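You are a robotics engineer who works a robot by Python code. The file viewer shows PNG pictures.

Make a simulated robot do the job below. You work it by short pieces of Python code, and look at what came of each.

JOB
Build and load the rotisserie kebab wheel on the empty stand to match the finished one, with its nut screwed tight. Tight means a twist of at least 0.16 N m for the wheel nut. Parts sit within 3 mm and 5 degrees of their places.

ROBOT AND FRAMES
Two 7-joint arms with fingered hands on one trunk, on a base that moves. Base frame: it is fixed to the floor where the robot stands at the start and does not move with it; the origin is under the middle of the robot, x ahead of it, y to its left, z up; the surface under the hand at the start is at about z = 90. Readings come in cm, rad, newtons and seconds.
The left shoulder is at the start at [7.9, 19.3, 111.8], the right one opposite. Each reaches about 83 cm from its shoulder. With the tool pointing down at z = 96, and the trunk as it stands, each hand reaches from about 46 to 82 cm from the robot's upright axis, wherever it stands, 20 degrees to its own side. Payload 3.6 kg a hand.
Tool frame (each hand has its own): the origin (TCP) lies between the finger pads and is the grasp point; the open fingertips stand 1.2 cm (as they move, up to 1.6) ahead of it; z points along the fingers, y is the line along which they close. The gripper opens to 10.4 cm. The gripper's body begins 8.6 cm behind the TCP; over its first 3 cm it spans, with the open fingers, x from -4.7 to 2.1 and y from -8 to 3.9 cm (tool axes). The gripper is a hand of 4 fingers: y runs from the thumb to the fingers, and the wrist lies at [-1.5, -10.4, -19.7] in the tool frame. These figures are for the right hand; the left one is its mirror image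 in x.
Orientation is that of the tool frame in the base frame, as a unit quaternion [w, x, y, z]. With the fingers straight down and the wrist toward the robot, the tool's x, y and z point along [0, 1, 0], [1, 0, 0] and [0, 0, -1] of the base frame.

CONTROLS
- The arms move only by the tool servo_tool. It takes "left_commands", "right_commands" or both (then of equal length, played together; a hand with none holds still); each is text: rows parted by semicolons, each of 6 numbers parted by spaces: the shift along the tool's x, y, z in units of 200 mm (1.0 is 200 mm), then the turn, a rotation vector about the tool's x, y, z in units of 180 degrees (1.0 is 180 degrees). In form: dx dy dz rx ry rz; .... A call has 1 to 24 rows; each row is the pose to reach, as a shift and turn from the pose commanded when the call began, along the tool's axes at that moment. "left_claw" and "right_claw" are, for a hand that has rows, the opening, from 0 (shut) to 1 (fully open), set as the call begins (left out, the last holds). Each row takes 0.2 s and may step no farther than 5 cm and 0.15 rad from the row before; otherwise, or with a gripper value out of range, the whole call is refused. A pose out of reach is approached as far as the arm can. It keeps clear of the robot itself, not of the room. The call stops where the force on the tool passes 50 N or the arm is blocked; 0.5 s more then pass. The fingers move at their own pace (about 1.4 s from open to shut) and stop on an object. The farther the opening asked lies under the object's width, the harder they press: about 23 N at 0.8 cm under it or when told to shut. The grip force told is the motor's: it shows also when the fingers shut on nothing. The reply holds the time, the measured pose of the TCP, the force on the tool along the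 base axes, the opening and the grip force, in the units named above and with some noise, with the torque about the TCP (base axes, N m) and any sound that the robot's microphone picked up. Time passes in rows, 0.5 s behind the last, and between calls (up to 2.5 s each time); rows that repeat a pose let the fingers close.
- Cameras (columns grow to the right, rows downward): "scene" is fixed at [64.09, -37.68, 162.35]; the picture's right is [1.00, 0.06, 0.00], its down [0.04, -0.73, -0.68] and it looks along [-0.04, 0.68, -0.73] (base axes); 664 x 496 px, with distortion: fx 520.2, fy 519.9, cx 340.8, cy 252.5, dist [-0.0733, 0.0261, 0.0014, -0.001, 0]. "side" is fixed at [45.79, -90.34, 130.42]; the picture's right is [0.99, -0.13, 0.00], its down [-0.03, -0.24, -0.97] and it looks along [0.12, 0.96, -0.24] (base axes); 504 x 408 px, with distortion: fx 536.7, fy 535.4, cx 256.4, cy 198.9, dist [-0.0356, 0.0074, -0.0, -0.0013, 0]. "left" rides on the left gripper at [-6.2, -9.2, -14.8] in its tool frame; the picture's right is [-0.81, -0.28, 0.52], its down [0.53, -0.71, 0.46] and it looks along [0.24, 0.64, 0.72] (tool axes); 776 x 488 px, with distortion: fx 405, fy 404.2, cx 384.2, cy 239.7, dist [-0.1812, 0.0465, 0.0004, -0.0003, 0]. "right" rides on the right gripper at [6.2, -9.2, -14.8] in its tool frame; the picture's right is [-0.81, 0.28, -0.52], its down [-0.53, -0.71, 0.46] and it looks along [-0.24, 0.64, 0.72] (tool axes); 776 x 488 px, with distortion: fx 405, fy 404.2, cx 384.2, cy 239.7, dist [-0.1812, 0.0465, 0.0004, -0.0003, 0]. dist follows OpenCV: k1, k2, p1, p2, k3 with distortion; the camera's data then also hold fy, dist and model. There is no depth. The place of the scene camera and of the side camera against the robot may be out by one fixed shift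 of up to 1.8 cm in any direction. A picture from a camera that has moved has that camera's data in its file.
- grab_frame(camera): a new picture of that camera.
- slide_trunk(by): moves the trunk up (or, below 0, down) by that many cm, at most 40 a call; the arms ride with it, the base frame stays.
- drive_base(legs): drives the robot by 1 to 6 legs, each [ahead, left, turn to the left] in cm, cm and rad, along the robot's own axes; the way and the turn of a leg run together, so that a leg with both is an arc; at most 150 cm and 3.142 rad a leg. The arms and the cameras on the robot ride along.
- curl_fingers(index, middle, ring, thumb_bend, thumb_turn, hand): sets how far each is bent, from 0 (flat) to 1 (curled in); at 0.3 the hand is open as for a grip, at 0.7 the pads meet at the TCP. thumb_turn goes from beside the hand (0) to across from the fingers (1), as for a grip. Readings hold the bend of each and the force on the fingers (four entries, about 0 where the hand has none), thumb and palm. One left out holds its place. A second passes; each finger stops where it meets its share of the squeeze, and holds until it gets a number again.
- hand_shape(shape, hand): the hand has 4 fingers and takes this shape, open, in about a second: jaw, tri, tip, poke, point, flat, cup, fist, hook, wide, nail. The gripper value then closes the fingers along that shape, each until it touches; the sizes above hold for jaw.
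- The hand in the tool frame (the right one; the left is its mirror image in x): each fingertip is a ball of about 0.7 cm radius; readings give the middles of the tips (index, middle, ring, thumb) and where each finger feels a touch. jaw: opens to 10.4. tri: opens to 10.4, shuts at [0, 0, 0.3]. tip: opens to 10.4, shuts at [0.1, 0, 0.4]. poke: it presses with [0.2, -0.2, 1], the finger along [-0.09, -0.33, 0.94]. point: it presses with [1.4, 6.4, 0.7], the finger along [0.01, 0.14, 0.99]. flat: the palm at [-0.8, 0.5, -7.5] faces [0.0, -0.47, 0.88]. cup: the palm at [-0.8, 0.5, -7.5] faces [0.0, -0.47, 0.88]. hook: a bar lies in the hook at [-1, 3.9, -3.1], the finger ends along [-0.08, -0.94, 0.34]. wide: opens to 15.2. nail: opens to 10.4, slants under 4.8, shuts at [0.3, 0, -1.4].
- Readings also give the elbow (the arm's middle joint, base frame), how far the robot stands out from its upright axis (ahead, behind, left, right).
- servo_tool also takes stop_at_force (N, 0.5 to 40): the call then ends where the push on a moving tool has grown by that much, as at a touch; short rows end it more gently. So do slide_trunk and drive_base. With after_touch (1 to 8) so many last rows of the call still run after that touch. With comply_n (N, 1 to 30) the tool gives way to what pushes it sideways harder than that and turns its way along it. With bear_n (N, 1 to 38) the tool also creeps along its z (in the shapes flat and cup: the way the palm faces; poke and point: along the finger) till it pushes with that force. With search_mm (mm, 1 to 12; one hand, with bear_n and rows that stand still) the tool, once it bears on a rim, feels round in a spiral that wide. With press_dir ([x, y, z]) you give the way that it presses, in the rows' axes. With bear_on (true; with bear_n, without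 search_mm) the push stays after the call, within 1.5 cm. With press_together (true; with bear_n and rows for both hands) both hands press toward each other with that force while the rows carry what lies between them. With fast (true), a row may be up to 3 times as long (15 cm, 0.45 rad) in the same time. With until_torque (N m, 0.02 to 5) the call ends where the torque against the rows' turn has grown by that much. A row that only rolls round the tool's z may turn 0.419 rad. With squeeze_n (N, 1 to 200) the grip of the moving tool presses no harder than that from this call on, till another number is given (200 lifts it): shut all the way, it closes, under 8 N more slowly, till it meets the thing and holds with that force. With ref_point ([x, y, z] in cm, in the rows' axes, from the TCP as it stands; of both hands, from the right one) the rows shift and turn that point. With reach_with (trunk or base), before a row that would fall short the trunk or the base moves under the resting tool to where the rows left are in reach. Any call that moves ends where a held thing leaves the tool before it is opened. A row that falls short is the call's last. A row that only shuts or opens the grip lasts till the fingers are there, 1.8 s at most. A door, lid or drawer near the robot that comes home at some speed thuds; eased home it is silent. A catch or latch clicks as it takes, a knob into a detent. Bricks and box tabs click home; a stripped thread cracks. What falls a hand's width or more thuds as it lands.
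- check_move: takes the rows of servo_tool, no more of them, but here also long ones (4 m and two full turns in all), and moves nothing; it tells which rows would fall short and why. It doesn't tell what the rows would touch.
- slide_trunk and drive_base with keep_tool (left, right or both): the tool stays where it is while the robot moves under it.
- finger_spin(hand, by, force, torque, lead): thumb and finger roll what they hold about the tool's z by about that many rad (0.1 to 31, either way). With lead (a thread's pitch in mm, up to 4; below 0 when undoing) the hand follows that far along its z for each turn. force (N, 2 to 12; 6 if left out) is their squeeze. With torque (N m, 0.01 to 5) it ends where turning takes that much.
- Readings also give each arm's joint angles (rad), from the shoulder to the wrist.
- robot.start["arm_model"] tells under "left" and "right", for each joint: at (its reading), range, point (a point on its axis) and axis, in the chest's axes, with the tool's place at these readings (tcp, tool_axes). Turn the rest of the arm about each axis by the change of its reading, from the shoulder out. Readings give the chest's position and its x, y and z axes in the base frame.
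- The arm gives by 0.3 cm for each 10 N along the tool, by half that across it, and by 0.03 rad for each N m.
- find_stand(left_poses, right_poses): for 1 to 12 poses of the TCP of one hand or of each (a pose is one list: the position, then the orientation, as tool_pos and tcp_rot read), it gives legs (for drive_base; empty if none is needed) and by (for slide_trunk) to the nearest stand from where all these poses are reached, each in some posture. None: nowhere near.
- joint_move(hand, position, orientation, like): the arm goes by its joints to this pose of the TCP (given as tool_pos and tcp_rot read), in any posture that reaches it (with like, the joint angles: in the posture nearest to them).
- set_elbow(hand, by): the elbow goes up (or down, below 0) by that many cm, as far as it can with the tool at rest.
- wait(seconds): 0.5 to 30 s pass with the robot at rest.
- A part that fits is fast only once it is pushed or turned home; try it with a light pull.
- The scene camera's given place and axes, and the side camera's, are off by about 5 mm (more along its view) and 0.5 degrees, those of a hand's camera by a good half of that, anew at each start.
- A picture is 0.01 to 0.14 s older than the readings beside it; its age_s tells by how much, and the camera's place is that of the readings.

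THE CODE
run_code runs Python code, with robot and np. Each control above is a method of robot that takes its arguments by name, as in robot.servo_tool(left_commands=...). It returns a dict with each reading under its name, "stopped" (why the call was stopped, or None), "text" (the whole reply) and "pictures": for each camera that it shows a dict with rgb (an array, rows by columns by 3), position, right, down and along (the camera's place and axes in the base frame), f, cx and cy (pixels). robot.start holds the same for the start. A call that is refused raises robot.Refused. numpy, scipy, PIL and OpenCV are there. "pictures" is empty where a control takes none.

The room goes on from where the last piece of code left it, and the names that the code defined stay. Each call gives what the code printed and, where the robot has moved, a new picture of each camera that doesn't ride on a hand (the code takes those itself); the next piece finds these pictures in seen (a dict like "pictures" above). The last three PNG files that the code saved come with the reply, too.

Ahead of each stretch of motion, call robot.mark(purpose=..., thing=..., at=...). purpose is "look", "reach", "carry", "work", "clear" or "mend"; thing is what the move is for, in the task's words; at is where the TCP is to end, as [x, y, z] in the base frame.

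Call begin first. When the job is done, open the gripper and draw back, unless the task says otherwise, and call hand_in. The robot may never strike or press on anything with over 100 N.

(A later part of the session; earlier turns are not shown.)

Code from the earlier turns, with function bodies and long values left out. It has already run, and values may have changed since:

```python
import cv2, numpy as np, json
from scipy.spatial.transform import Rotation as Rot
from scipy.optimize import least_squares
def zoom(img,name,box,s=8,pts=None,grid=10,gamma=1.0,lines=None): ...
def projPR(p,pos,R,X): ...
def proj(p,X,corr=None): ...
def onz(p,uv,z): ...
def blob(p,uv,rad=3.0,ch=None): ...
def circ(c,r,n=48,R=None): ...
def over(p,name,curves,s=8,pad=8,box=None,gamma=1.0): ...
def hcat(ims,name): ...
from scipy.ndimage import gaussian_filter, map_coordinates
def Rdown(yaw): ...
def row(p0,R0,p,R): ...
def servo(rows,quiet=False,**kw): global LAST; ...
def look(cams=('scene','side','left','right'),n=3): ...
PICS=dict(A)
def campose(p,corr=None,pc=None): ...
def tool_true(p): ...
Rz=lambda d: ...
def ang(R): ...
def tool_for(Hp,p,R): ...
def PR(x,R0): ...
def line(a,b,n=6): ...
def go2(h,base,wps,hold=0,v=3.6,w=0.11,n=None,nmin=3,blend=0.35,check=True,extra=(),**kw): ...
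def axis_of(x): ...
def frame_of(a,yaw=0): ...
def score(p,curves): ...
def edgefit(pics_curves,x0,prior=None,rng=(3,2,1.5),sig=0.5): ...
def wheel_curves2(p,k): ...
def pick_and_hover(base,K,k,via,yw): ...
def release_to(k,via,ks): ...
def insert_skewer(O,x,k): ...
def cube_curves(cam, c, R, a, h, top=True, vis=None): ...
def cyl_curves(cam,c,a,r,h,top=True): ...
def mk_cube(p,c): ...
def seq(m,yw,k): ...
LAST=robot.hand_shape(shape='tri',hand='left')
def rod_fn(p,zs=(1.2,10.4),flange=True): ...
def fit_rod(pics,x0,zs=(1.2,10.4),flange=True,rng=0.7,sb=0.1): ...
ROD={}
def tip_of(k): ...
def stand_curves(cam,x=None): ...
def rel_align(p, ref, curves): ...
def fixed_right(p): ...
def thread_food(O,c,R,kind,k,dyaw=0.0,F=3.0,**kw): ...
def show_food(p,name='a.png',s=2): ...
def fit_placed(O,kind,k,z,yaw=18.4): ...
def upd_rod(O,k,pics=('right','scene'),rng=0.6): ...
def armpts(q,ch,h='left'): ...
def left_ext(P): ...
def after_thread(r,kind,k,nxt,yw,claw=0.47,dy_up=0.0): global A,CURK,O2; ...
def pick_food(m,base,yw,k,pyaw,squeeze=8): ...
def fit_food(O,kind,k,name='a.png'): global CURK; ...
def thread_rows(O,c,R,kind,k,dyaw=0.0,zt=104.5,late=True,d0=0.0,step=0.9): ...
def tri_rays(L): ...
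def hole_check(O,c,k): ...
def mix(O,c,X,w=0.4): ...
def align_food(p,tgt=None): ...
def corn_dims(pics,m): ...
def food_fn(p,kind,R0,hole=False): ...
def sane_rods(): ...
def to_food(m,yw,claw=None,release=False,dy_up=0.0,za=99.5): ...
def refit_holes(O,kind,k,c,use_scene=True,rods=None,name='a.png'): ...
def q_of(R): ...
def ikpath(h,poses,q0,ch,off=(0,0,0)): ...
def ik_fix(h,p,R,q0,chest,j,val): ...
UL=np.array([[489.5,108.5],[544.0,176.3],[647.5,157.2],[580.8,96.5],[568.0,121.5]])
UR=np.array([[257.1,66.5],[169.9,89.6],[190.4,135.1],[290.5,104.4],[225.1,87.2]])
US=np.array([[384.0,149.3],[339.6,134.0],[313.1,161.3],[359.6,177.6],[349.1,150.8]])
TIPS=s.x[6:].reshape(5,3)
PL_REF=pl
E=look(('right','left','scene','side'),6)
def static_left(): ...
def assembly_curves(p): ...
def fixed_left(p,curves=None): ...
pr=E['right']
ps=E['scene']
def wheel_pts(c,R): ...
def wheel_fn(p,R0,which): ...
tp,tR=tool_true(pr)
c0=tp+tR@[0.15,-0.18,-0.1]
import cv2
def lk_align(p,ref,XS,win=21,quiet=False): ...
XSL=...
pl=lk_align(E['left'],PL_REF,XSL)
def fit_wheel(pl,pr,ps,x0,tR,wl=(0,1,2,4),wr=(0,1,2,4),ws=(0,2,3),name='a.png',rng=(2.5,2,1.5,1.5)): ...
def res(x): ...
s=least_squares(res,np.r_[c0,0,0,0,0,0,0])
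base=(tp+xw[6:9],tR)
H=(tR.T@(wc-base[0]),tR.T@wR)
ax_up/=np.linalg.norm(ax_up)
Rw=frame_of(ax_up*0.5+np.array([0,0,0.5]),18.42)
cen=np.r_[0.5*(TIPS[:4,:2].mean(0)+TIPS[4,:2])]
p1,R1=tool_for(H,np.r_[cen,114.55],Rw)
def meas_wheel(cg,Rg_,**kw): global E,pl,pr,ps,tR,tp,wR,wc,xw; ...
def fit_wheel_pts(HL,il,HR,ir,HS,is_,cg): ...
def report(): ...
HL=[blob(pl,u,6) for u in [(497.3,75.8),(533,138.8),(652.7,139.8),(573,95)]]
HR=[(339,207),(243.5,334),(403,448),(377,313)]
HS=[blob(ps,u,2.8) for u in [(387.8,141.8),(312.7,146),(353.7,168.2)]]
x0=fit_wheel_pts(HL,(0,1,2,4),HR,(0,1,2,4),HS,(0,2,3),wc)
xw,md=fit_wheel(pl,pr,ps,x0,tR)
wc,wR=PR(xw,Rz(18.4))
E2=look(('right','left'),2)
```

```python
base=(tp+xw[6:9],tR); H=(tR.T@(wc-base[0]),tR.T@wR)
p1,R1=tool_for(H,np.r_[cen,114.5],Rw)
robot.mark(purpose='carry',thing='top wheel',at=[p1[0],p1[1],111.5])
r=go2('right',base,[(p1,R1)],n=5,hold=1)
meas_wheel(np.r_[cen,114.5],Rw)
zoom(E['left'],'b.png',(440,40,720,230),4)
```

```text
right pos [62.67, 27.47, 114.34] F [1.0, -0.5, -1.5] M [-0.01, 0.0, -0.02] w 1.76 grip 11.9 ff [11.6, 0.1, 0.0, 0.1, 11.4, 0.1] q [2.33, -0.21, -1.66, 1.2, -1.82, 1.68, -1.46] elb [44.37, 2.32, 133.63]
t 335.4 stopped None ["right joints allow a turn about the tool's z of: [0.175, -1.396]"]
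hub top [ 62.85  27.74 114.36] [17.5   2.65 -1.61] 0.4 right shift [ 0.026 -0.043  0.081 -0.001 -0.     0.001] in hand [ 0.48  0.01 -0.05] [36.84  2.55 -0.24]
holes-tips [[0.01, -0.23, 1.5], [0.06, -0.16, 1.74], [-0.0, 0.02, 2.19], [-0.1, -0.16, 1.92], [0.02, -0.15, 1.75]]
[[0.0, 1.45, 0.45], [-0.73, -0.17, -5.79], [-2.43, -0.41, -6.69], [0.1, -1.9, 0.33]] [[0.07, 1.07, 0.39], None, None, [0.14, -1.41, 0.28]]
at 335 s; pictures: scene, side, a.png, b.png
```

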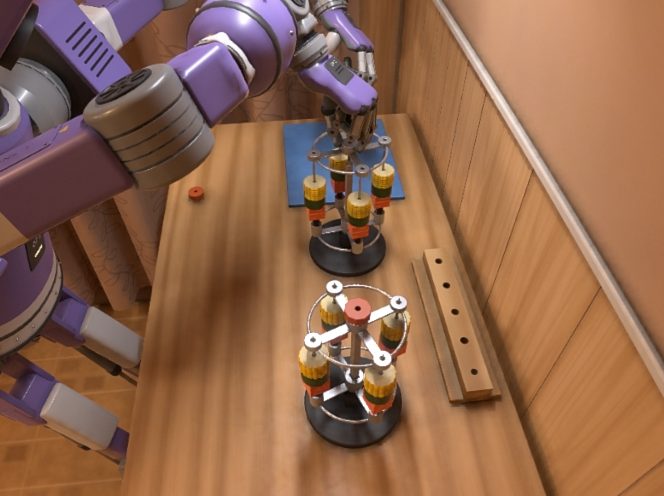

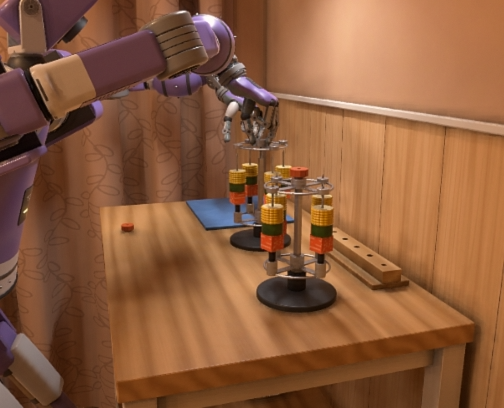

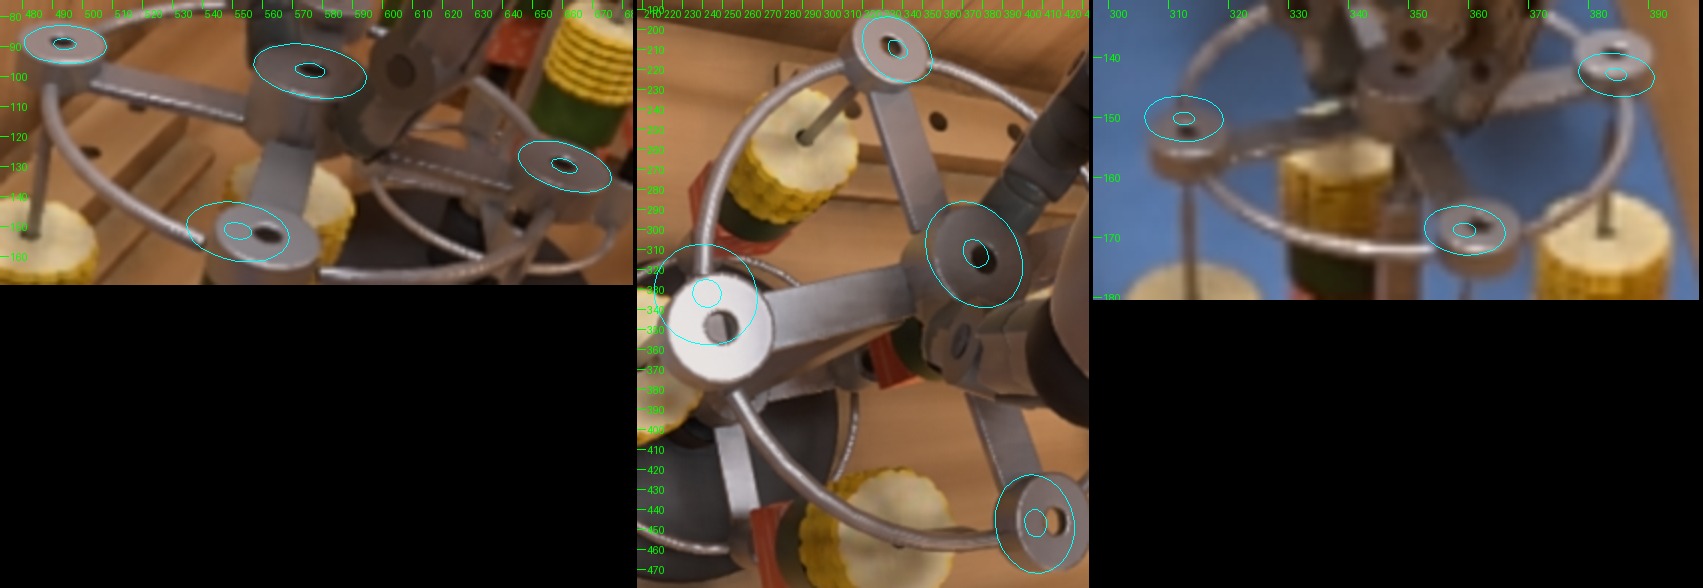

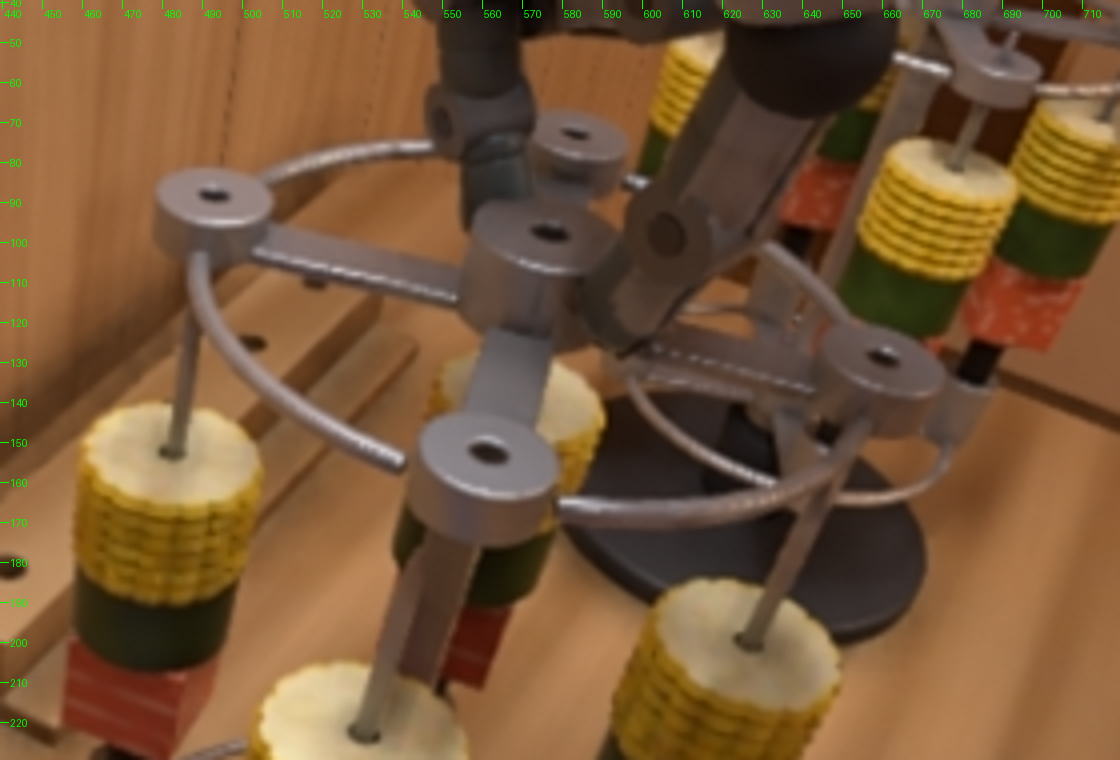

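```python
def meas_wheel(cg,Rg_,**kw):
    global E,pl,pr,ps,tp,tR,xw,wc,wR
    E=look(('right','left','scene'),6); pl=lk_align(E['left'],PL_REF,XSL,quiet=True); pr=E['right']; ps=E['scene']; pr['pc']=np.zeros(6); tp,tR=tool_true(pr)
    R0=Rz(18.4); fl,fsn,fr=wheel_fn(pl,R0,(0,1,2,4)),wheel_fn(ps,R0,(0,2,3)),wheel_fn(pr,R0,(0,1,2))
    x=np.r_[cg,Rot.from_matrix(Rg_@R0.T).as_rotvec()]
    sc=lambda x:score(pl,fl(x))+score(ps,fsn(x))
    for it in range(2):
        x=max((x+[0,0,0,a,b,c] for a in (-.03,-.015,0,.015,.03) for b in (-.03,-.015,0,.015,.03) for c in np.arange(-.16,.161,.02)/(1+3*it)),key=sc)
        x=max((x+[a,b,c,0,0,0] for a in (-.2,-.1,0,.1,.2) for b in (-.2,-.1,0,.1,.2) for c in (-.15,0,.15)),key=sc)
    x,sd,md=edgefit([(pl,fl),(ps,fsn)],x,rng=(2.5,2,1.5))
    g=np.arange(-.3,.31,.1); sh=max((np.array([a,b,c]) for a in g for b in g for c in (-.1,0,.1)),key=lambda s_:score(pr,fr(np.r_[x[:3]-s_,x[3:]])))
    xw,md=fit_wheel(pl,pr,ps,np.r_[x,sh,0,0,0],tR,rng=(3,2,1.5,1.5),**kw); wc,wR=PR(xw,Rz(18.4)); print(md); report()
meas_wheel(np.r_[cen,114.5],Rw)
r=robot.wait(seconds=2.0); LAST=r; print(r['right_fingertips'],r['right_touch'],r['right_width'],r['right_ft_force'])
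meas_wheel(wc,wR)
```

```text
0.45
hub top [ 62.74  27.76 114.42] [22.52  0.3  -0.3 ] right shift [ 0.098  0.09  -0.011  0.001 -0.001 -0.001] in hand [ 0.3  -0.11 -0.19] [41.84  0.77  1.77]
holes-tips [[-0.23, 0.29, 1.82], [-0.49, -0.3, 1.85], [0.09, -0.43, 1.98], [0.31, 0.05, 1.92], [-0.09, -0.13, 1.8]]
[[0.0, 1.45, 0.45], [-0.73, -0.17, -5.79], [-2.43, -0.41, -6.69], [-0.05, -1.88, 0.24]] [[0.12, 1.14, 0.38], None, None, [0.18, -1.4, 0.23]] 1.75 [0.6, -0.1, -2.0]
0.34
hub top [ 62.74  27.72 114.4 ] [24.62  0.09 -0.63] right shift [ 0.1    0.078 -0.008  0.001 -0.001  0.001] in hand [ 0.27 -0.1  -0.17] [43.99  0.41  1.48]
holes-tips [[-0.32, 0.44, 1.81], [-0.69, -0.43, 1.79], [0.17, -0.67, 1.96], [0.5, 0.09, 1.94], [-0.09, -0.17, 1.79]]
at 337 s; pictures: scene, side, a.png
```

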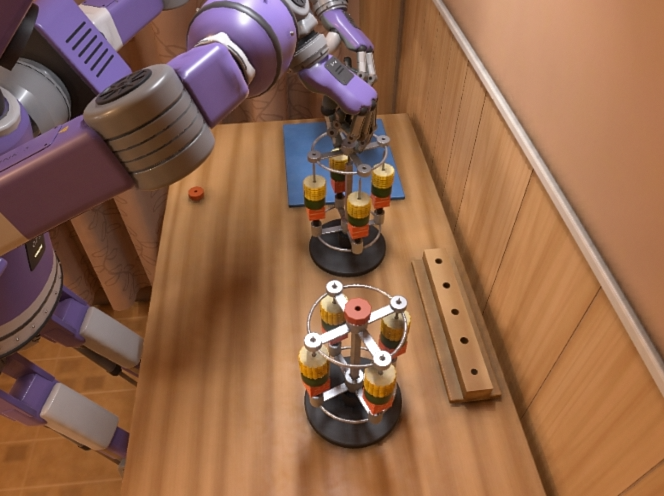

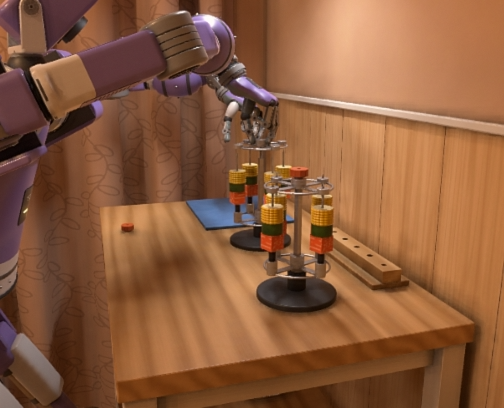

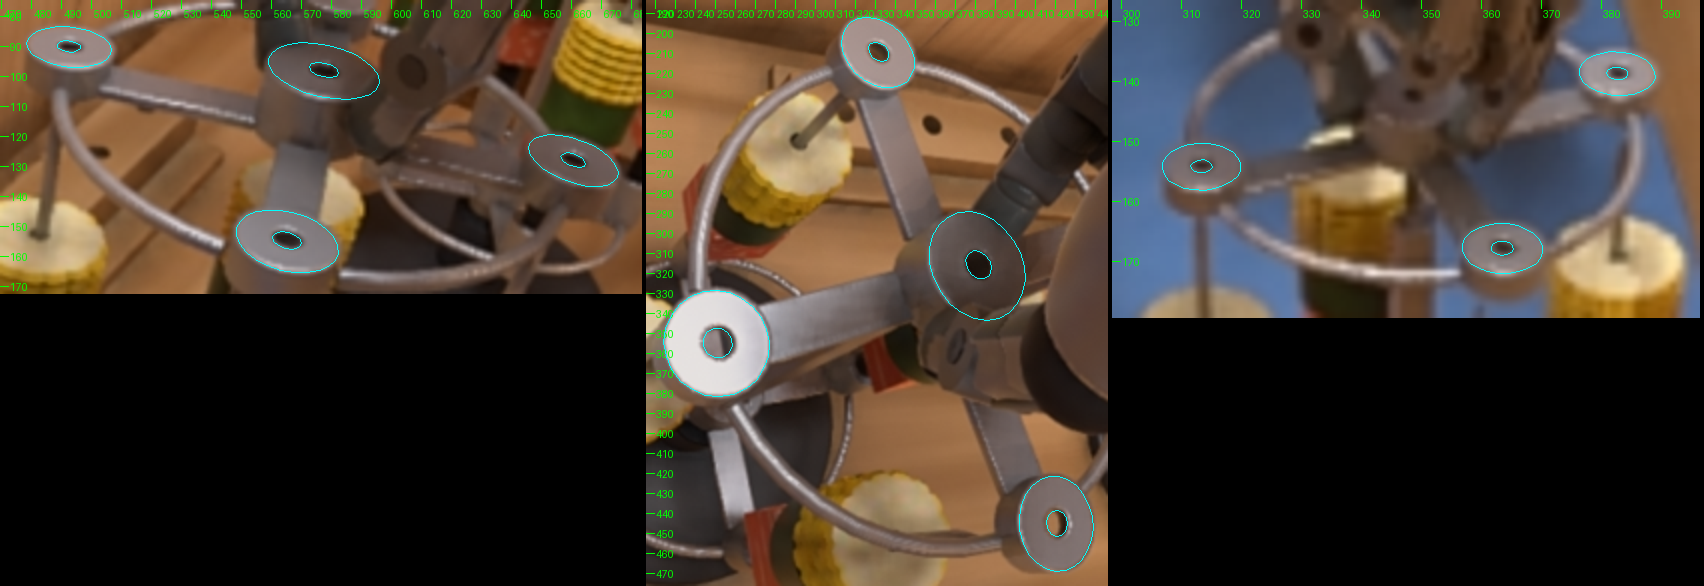

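```python
base=(tp+xw[6:9],tR); H=(tR.T@(wc-base[0]),tR.T@wR)
cs=TIPS[4,:2]*0.7+0.3*TIPS[:4,:2].mean(0)
PP=[tool_for(H,np.r_[wc[:2]+(cs-wc[:2])*u,z],frame_of(Rw[:,2],24.62+(18.42-24.62)*u)) for u,z in [(0.35,114.39),(0.75,114.36),(1,114.3),(1,114.2),(1,114.0),(1,113.8),(1,113.7)]]
robot.mark(purpose='carry',thing='top wheel',at=[*PP[-1][0][:2],111.5])
r=servo({'right':[row(*base,p,R) for p,R in PP]},stop_at_force=3.0); print(r['right_fingertips'])
meas_wheel(np.r_[cs,113.7],Rw)
zoom(E['left'],'b.png',(440,40,720,230),4)
```

```text
right pos [62.69, 27.48, 114.06] F [-0.7, -0.3, 1.2] M [0.04, 0.01, 0.01] w 1.75 grip 12.2 ff [12.0, 0.0, 0.0, 0.1, 11.9, 0.1] q [2.32, -0.25, -1.67, 1.13, -1.8, 1.72, -1.39] elb [44.46, 3.6, 133.09]
t 339.3 stopped stopped in row 7 (right hand): the force on the tool changed by as much as was asked; the commanded pose now lies on the row's line, as far along as the tool got ["right joints allow a turn about the tool's z of: [0.175, -1.396]", "stopped in row 7 (right hand): the force on the tool changed by as much as was asked; the commanded pose now lies on the row's line, as far along as the tool got"]
[[0.0, 1.45, 0.45], [-0.73, -0.17, -5.79], [-2.43, -0.41, -6.69], [-0.05, -1.88, 0.24]]
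0.23
hub top [ 63.    27.9  113.67] [23.72 -1.17  3.84] right shift [-0.239  0.074 -0.018  0.     0.001 -0.002] in hand [0.53 0.32 0.35] [48.99  0.79  5.42]
holes-tips [[0.0, 0.59, 1.37], [-0.32, -0.17, 1.42], [0.42, -0.34, 0.92], [0.7, 0.3, 0.84], [0.17, 0.01, 1.05]]
at 339 s; pictures: scene, side, a.png, b.png
```

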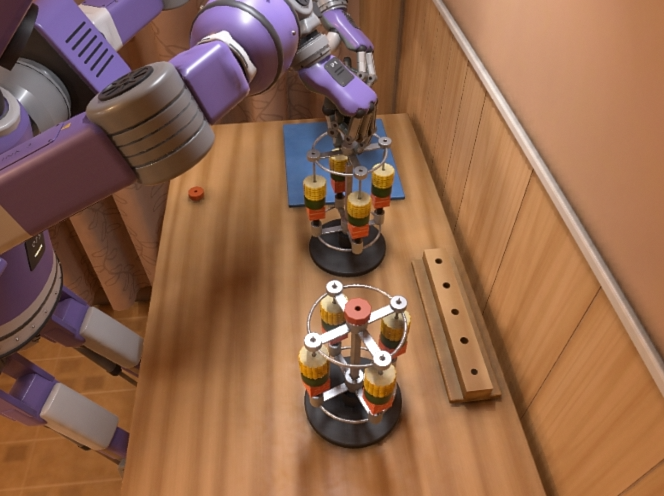

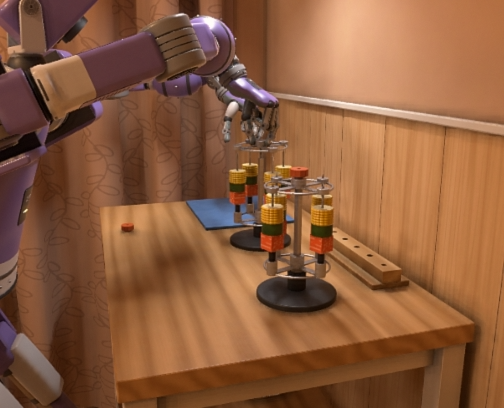

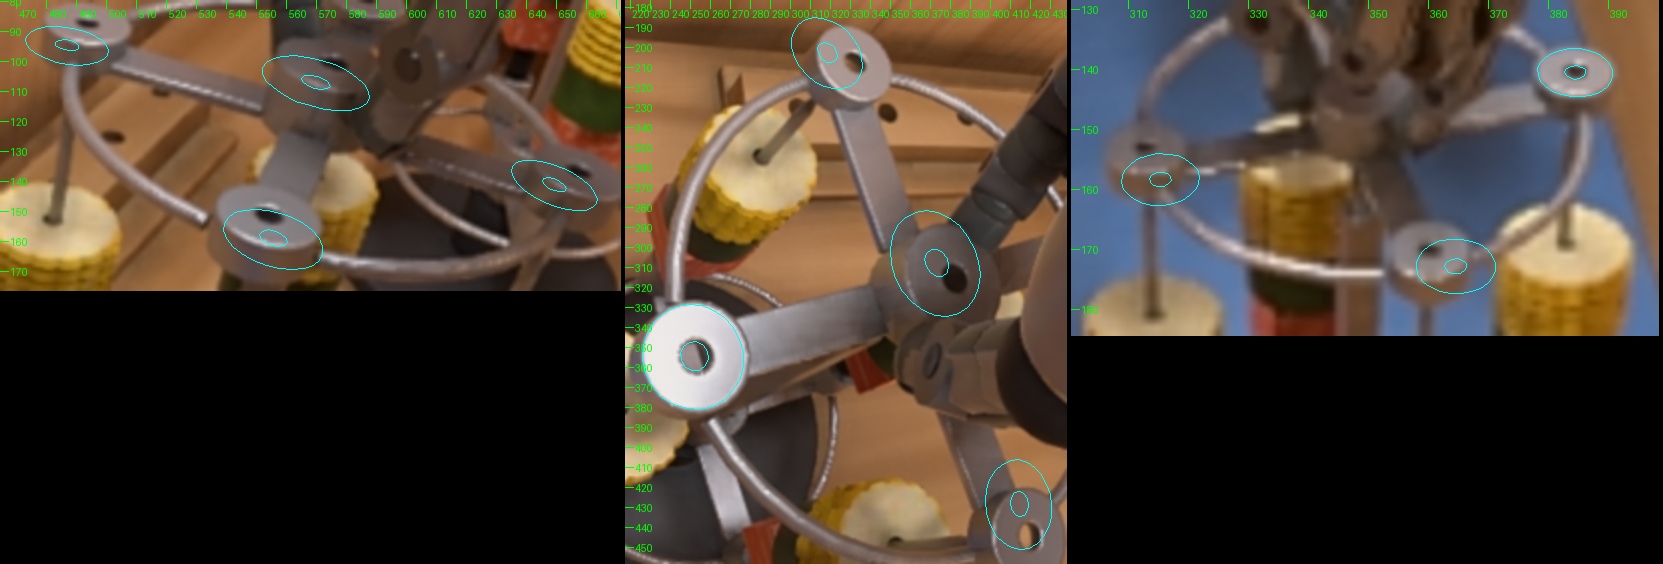

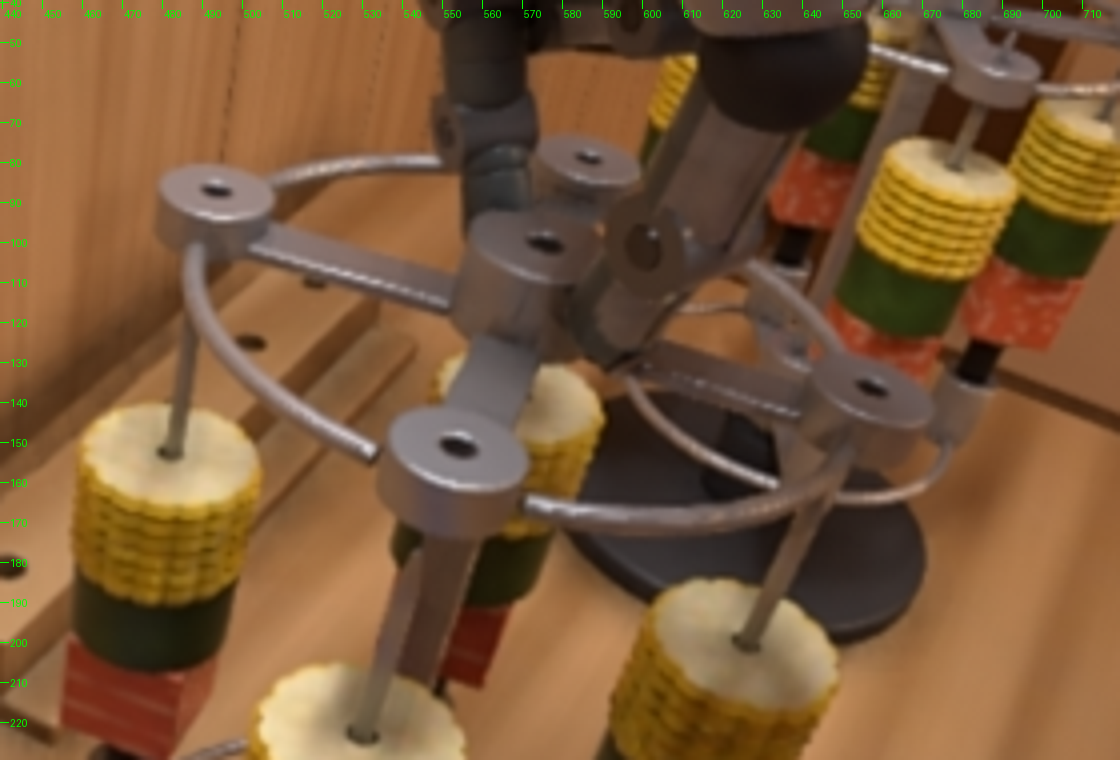

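```python
HL=[blob(pl,u,6) for u in [(493.7,86.8),(554,150.8),(657.5,136.2),(575.5,100),(586.5,78.5)]]
HR=[(325.5,208),(246.5,354),(412.5,444),(377.5,315)]
HS=[blob(ps,u,2.8) for u in [(384.6,140.3),(312.8,153),(360.8,170)]]
x0=fit_wheel_pts(HL,(0,1,2,4,3),HR,(0,1,2,4),HS,(0,2,3),np.r_[cs,114.15])
xw,md=fit_wheel(pl,pr,ps,x0,tR,wl=(0,1,2,3,4)); wc,wR=PR(xw,Rz(18.4)); print(md); report()
print('hub bottom',(wc-1.5*wR[:,2]).round(2),'stud',TIPS[4].round(2))
E3=look(('side','scene'),8)
stud=[line(TIPS[4]+[0,0,-2.5],TIPS[4]+[0,0,0.3],6)]
hb=[circ(wc-1.5*wR[:,2],0.33,16,wR),circ(wc-1.5*wR[:,2],1.25,30,wR)]
hcat([zoom(E3['side'],None,(235,128,292,175),14,lines=[proj(E3['side'],c) for c in stud+hb]),zoom(E3['scene'],None,(330,135,372,185),14,lines=[proj(E3['scene'],c) for c in stud+hb])],'b.png')
pr2=dict(pr); pr2['position']=np.array(pr['position'])+xw[6:9]
hcat([zoom(pr2,None,(290,280,400,390),8,lines=[proj(pr2,c) for c in stud+hb],gamma=0.7),zoom(PICS['Dr2'],None,(725,80,776,130),12)],'c.png')
```

```text
pts fit [ 62.753  27.788 114.231   0.038  -0.007   0.009  -0.027  -0.173   0.178] 1.5
0.32
hub top [ 62.76  27.79 114.23] [18.79 -0.52  2.04] right shift [ 0.017 -0.124  0.022 -0.001  0.     0.001] in hand [ 0.39 -0.16 -0.17] [44.12  0.61  3.52]
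holes-tips [[-0.06, 0.0, 1.79], [-0.1, -0.11, 1.86], [-0.01, -0.01, 1.63], [-0.01, -0.02, 1.53], [-0.07, -0.1, 1.61]]
hub bottom [ 62.78  27.85 112.73] stud [ 62.83  27.89 112.62]
at 339 s; pictures: a.png, b.png, c.png
```

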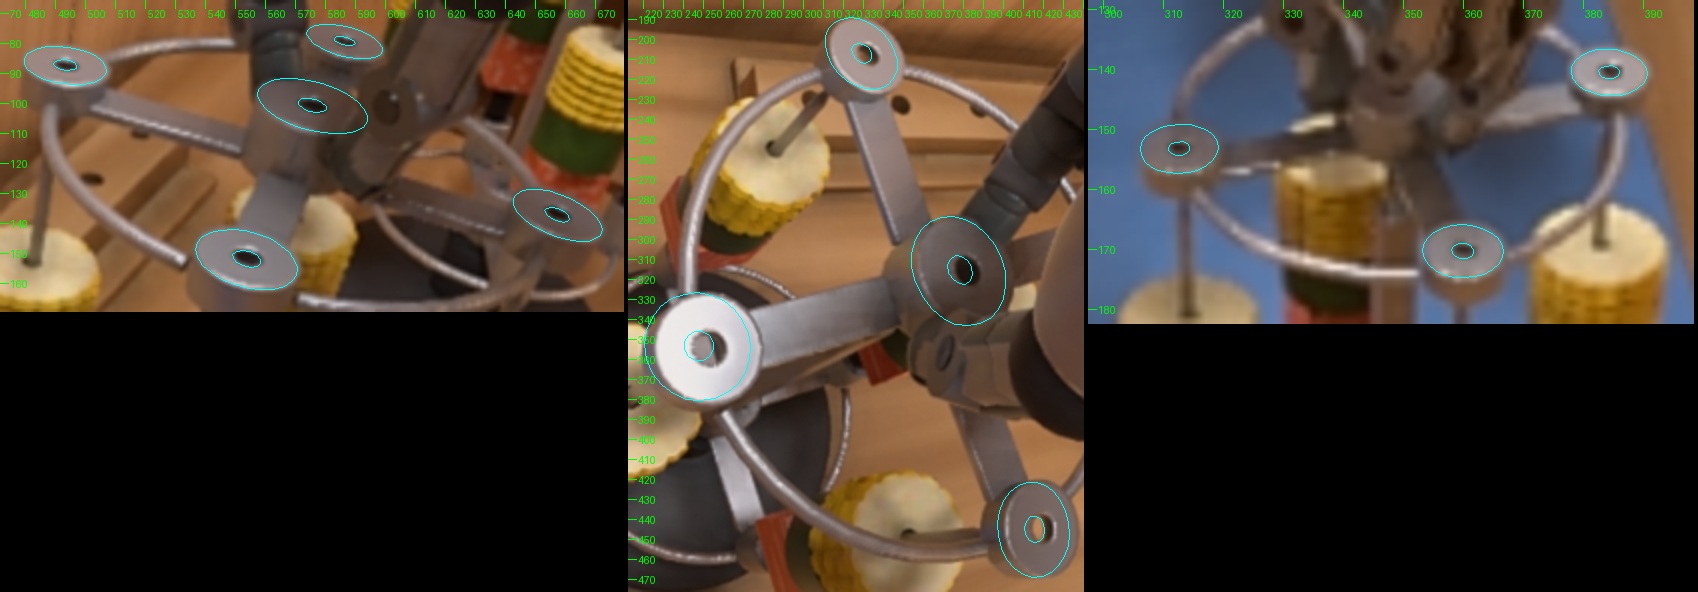

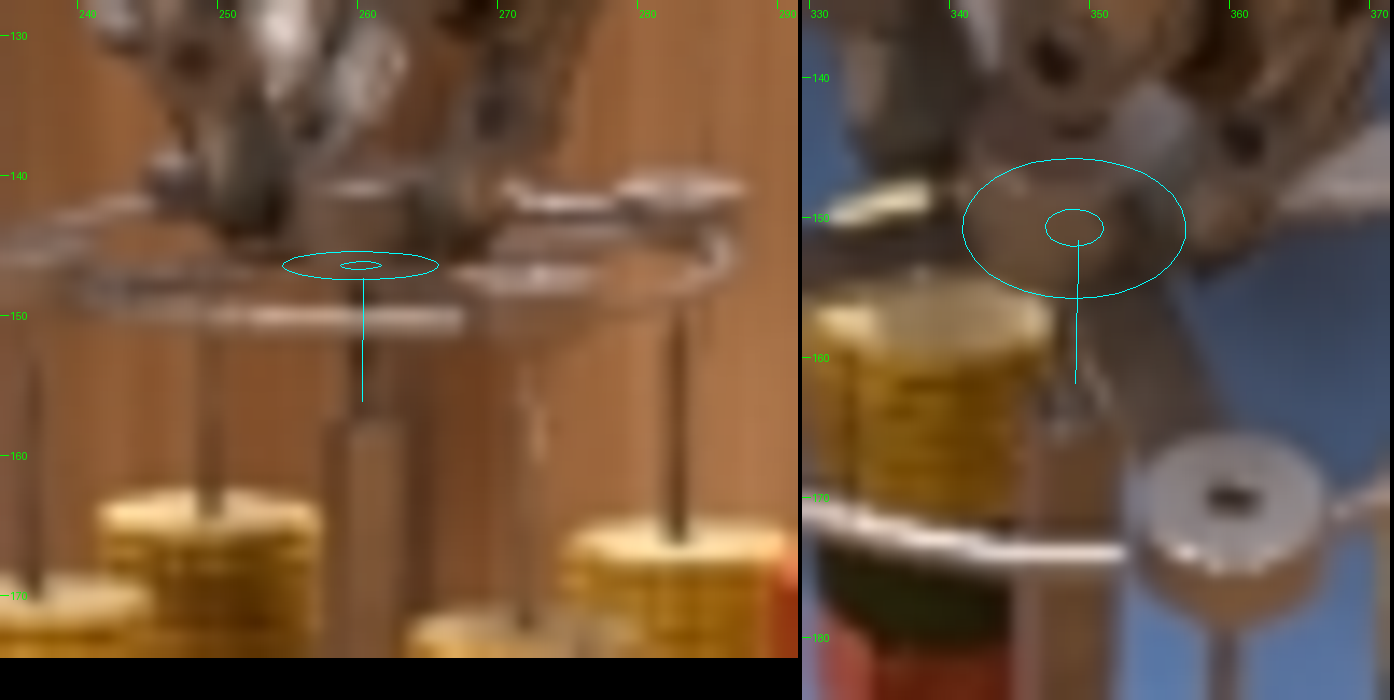

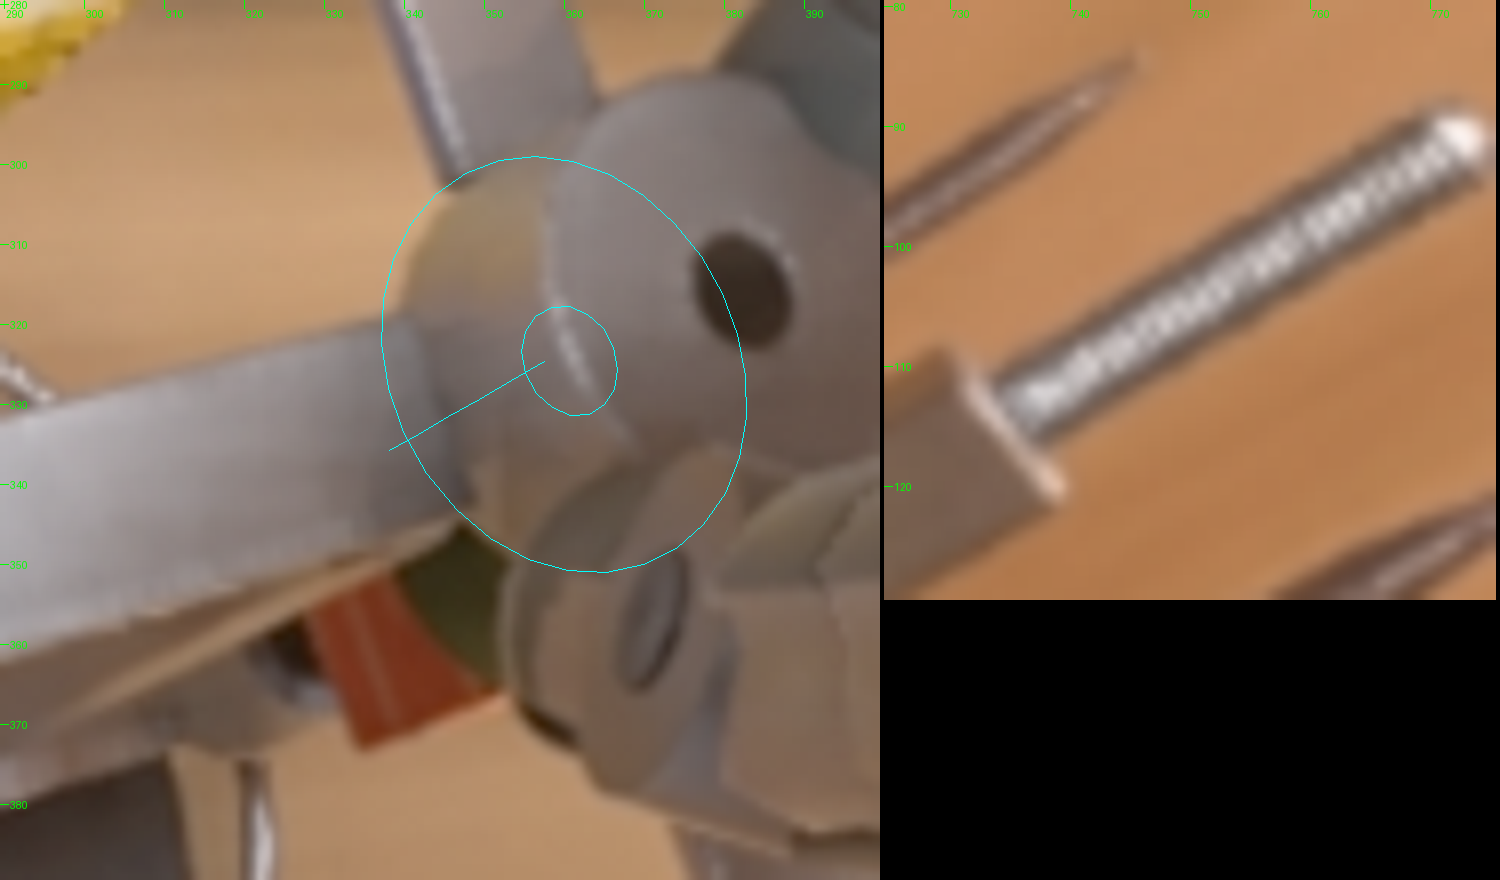

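```python
Bl,Br,Bs=PICS['Bl2'],PICS['Br2'],PICS['Bs2']
print('tip residuals  L',(proj(Bl,TIPS)-UL).round(2).tolist(),'\n R',(proj(Br,TIPS)-UR).round(2).tolist(),'\n S',(proj(Bs,TIPS)-US).round(2).tolist())
def corn_top(pics,k):
    a=axis_of(ROD[k]); c0=TIPS[k]-a*(TIPS[k][2]-107.72)
    fs=[(p,lambda x:[(circ(x[:3],x[3],40),0)]) for p in pics]
    x,sd,md=edgefit(fs,np.r_[c0,1.72],rng=(2,1.5,1.5)); return x,md
for k in range(4):
    x,md=corn_top([Bl,Br],k); x2,md2=corn_top([Bl,Bs],k)
    f=lambda d:[(circ(x[:3]+d[0]*np.array(Bs['right'])+d[1]*np.array(Bs['down']),d[2],40),0)]
    d,sd,md3=edgefit([(Bs,f)],np.r_[0,0,x[3]],rng=(2,1.5,1.5))
    print(k,'L+R',x.round(2),md,' L+S minus that',(x2-x).round(2),md2,' scene offset cm',d.round(3))
# how far has the assembly moved since the reference pictures?
def flow(ref,p,uvs,win=15):
    g=lambda q:(lambda a:np.clip(128+ (a-gaussian_filter(a,8))/(gaussian_filter(a,8)+10)*200,0,255).astype(np.uint8))(q['rgb'].astype(float).mean(2))
    u0=np.array(uvs,np.float32); u1,_,_=cv2.calcOpticalFlowPyrLK(g(ref),g(p),u0.reshape(-1,1,2),None,winSize=(win,win),maxLevel=1,criteria=(3,50,0.001)); return u1.reshape(-1,2)-u0
CT=np.array([TIPS[k]-axis_of(ROD[k])*(TIPS[k][2]-107.72) for k in range(4)])
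print('left flow at corn holes',(flow(Bl,pl,proj(Bl,CT))-(proj(pl,CT)-proj(Bl,CT))).round(2).tolist())
print('scene flow at corn holes',flow(Bs,ps,proj(Bs,CT),11).round(2).tolist(), 'static',flow(Bs,ps,[(347,272),(438,261),(358,309),(400,198)],15).round(2).tolist())
```

```text
tip residuals  L [[0.05, 0.15], [-0.01, 0.04], [-0.08, -0.12], [0.15, 0.1], [0.04, -0.17]] 
 R [[-0.01, -0.34], [-0.05, -0.2], [-0.17, 0.02], [-0.16, -0.25], [-0.3, 0.15]] 
 S [[-0.0, 0.5], [-0.02, 0.51], [-0.01, 0.42], [0.11, 0.68], [0.18, 0.39]]
0 L+R [ 68.39  29.74 107.74   1.78] 0.13  L+S minus that [-0.02  0.05  0.04  0.  ] 0.18  scene offset cm [ 0.014 -0.077  1.807]
1 L+R [ 60.99  33.45 107.74   1.78] 0.19  L+S minus that [-0.02  0.03  0.03 -0.01] 0.17  scene offset cm [ 0.039 -0.042  1.833]
2 L+R [ 57.33  25.97 107.73   1.78] 0.2  L+S minus that [-0.    0.04  0.03  0.  ] 0.16  scene offset cm [ 0.009 -0.047  1.808]
3 L+R [ 64.63  22.3  107.73   1.79] 0.19  L+S minus that [-0.02  0.06  0.04 -0.  ] 0.17  scene offset cm [ 0.017 -0.076  1.796]
left flow at corn holes [[-0.35, 0.6], [-0.12, 0.27], [-0.59, 0.93], [1.94, 5.36]]
scene flow at corn holes [[-0.28999999165534973, -0.4099999964237213], [0.4000000059604645, -0.6499999761581421], [0.1899999976158142, 0.17000000178813934], [0.7799999713897705, -0.019999999552965164]] static [[-1.5, -0.11999999731779099], [0.029999999329447746, -0.009999999776482582], [-0.029999999329447746, 0.019999999552965164], [0.09000000357627869, -0.009999999776482582]]
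at 339 s; pictures: none, as the robot has not moved
```

```python
CT=np.array([corn_top([Bl,Br],k)[0][:3] for k in range(4)])
def scene_fix(p):
    if not p.get('fixed'):
        p['position']=np.array(p['position'])-0.02*np.array(p['right'])+0.06*np.array(p['down']); p['fixed']=True
    return p
scene_fix(ps); scene_fix(Bs)
print('tip residuals S',(proj(Bs,TIPS)-US).round(2).tolist())
def res(x):
    X=x.reshape(5,3); return np.r_[(proj(Bl,X)-UL).ravel()/0.4,(proj(Br,X)-UR).ravel()/0.4,(proj(Bs,X)-US).ravel()/0.35]
TIPS=least_squares(res,TIPS.ravel()).x.reshape(5,3); print(TIPS.round(2))
def joint(pl,pr,ps,x0,wl=(0,1,2,3,4),wr=(0,1,2,4),ws=(0,2,3),kl=(0,1,2),kr=(0,1,2),ks=(0,2,3),rng=(5,3,2,1.5,1.5),name='a.png',free_right=True):
    R0=Rz(18.4); pos=campose(pr)[0]
    corn=lambda x,ks_:[(circ(CT[k]+[x[12],x[13],0],1.78,40),0) for k in ks_]
    fl,fr,fs_=wheel_fn(pl,R0,wl),wheel_fn(pr,R0,wr),wheel_fn(ps,R0,ws)
    fnl=lambda x:fl(x[:6])+corn(x,kl); fns=lambda x:fs_(x[:6])+corn(x,ks)
    fnr=lambda x:[((c-pos)@Rot.from_rotvec(x[9:12]).as_matrix()+pos-x[6:9],pol) for c,pol in fr(x[:6])+corn(x,kr)]
    x,sd,md=edgefit([(pl,fnl),(pr,fnr),(ps,fns)],x0,prior=lambda x:np.r_[x[6:9]/0.2,x[9:12]/0.005,x[12:14]/0.3],rng=rng)
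    hcat([over(pl,None,[q for q,_ in fnl(x)],3),over(pr,None,[q for q,_ in fnr(x)],2),over(ps,None,[q for q,_ in fns(x)],6)],name)
    c,R=PR(x,R0); stud=TIPS[4]+np.r_[x[12:14]*19.5/14.6,0]; tips=TIPS[:4]+np.r_[x[12:14]*18.7/14.6,0]
    print('md',md,'hub top',c.round(2),ang(R),'assembly shift',x[12:14].round(3),'right',x[6:12].round(3),'sd',sd[[0,1,2,12,13]].round(3))
    print('hub bottom-stud',(c-1.5*R[:,2]-stud).round(2),'holes(bottom)-tips',(wheel_pts(c,R)[:4]-0.78*R[:,2]-tips).round(2).tolist())
    return x,c,R,stud,tips
xj,wc,wR,stud,tips=joint(pl,pr,ps,np.r_[xw[:6],0,0,0,0,0,0,0,0])
```

```text
tip residuals S [[0.12, 0.13], [0.1, 0.15], [0.12, 0.04], [0.25, 0.29], [0.31, 0.01]]
[[ 68.33  29.68 111.84]
 [ 61.    33.42 111.83]
 [ 57.28  25.95 111.76]
 [ 64.65  22.34 111.8 ]
 [ 62.83  27.89 112.61]]
md 0.28 hub top [ 62.78  27.74 114.21] [18.85 -0.44  1.99] assembly shift [-0.011  0.067] right [ 0.078  0.049 -0.062 -0.003  0.    -0.002] sd [0.006 0.01  0.006 0.006 0.007]
hub bottom-stud [-0.03 -0.18  0.1 ] holes(bottom)-tips [[-0.03, -0.1, 0.98], [-0.07, -0.21, 1.05], [0.03, -0.12, 0.84], [0.03, -0.12, 0.73]]
at 339 s; pictures: a.png
```

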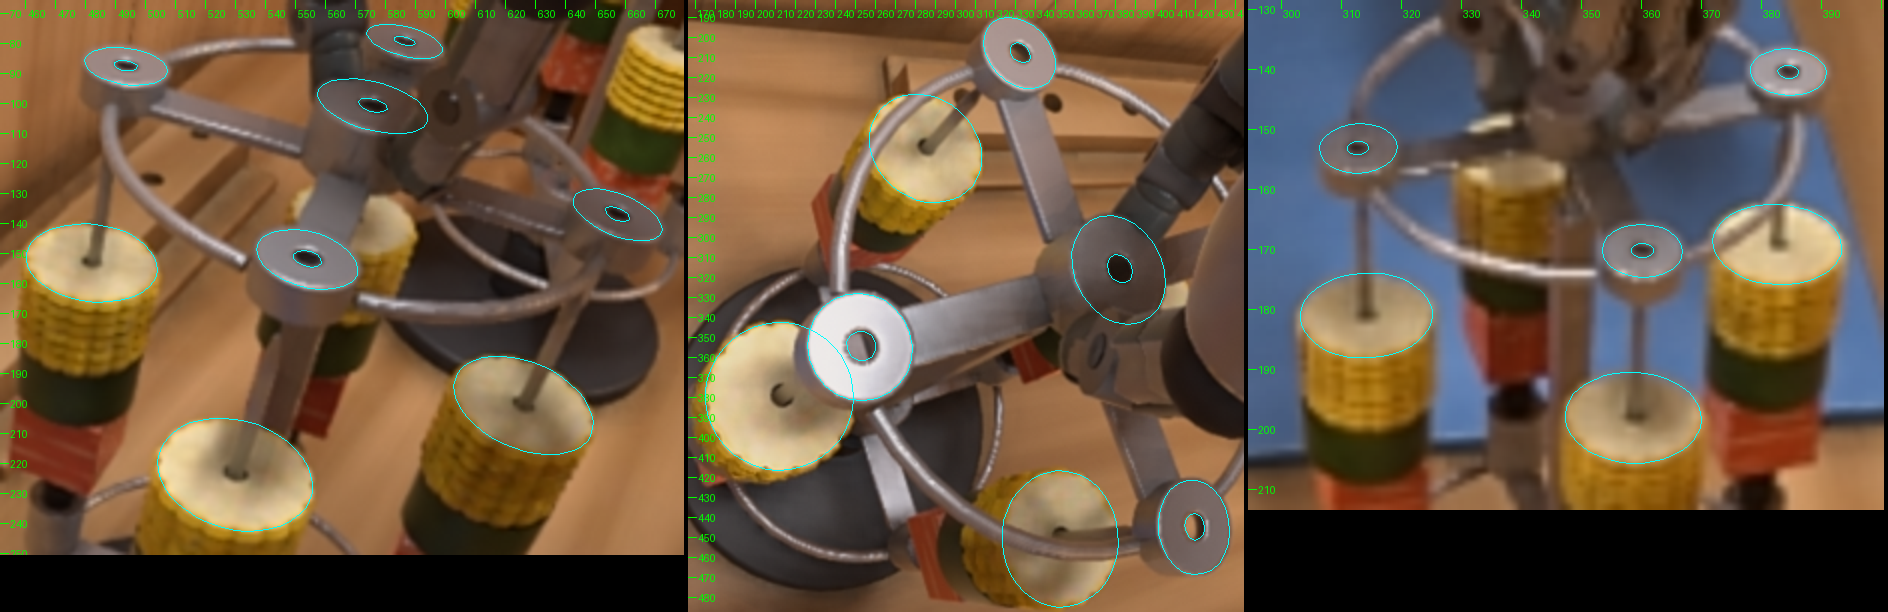

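```python
def wheel_base(x): 
    pos=campose(pr)[0]; Rc=Rot.from_rotvec(x[9:12]).as_matrix()
    return Rc@(tp+x[6:9]-pos)+pos,Rc@tR
base=wheel_base(xj); H=(base[1].T@(wc-base[0]),base[1].T@wR)
Rw=frame_of(np.array([0,-0.003,1.])/np.hypot(1,0.003),18.42)
tgt=np.r_[stud[:2]*0.7+0.3*tips[:,:2].mean(0),114.45]
PP=[tool_for(H,wc+[0,0,0.15],wR),tool_for(H,np.r_[0.5*(wc+tgt)[:2],114.47],Rot.from_matrix([wR,Rw]).mean().as_matrix()),tool_for(H,tgt,Rw)]
robot.mark(purpose='mend',thing='top wheel',at=PP[-1][0].tolist())
r=servo({'right':[row(*base,p,R) for p,R in PP+PP[-1:]]}); print(r['right_fingertips'])
def meas2(cg,Rg_,xprev,**kw):
    global E,pl,pr,ps,tp,tR,xj,wc,wR,stud,tips
    E=look(('right','left','scene'),6); pl=lk_align(E['left'],PL_REF,XSL,quiet=True); pr=E['right']; ps=scene_fix(E['scene']); pr['pc']=np.zeros(6); tp,tR=tool_true(pr)
    R0=Rz(18.4); fl,fsn=wheel_fn(pl,R0,(0,1,2,4)),wheel_fn(ps,R0,(0,2,3)); x=np.r_[cg,Rot.from_matrix(Rg_@R0.T).as_rotvec()]
    sc=lambda x:score(pl,fl(x))+score(ps,fsn(x))
    x=max((x+[a,b,c,0,0,0] for a in (-.15,0,.15) for b in (-.15,0,.15) for c in np.arange(-.3,.31,.1)),key=sc)
    x=max((x+[0,0,0,a,b,c] for a in (-.03,-.015,0,.015,.03) for b in (-.03,-.015,0,.015,.03) for c in np.arange(-.06,.061,.015)),key=sc)
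    x,sd,md=edgefit([(pl,fl),(ps,fsn)],x,rng=(3,2,1.5))
    xj,wc,wR,stud,tips=joint(pl,pr,ps,np.r_[x,x[:3]-(tp+tR@H[0]),0,0,0,xprev[12:14]],**kw)
meas2(tgt,Rw,xj)
```

```text
right pos [62.75, 27.74, 114.2] F [0.4, 0.8, -1.2] M [-0.01, -0.01, -0.01] w 1.75 grip 12.0 ff [11.6, 0.0, 0.0, 0.1, 11.5, 0.1] q [2.33, -0.29, -1.68, 1.08, -1.8, 1.74, -1.42] elb [43.93, 4.7, 133.16]
t 340.5 stopped None ["right joints allow a turn about the tool's z of: [0.0, -1.396]"]
[[0.0, 1.45, 0.45], [-0.73, -0.17, -5.79], [-2.43, -0.41, -6.69], [-0.05, -1.88, 0.24]]
md 0.28 hub top [ 62.86  28.07 114.41] [18.62  0.16 -1.49] assembly shift [-0.03   0.043] right [ 0.162  0.091 -0.089 -0.003  0.001 -0.002] sd [0.006 0.01  0.006 0.006 0.007]
hub bottom-stud [0.07 0.09 0.3 ] holes(bottom)-tips [[0.07, 0.15, 1.01], [0.04, 0.06, 0.94], [0.11, 0.17, 1.21], [0.1, 0.14, 1.25]]
at 341 s; pictures: scene, side, a.png
```

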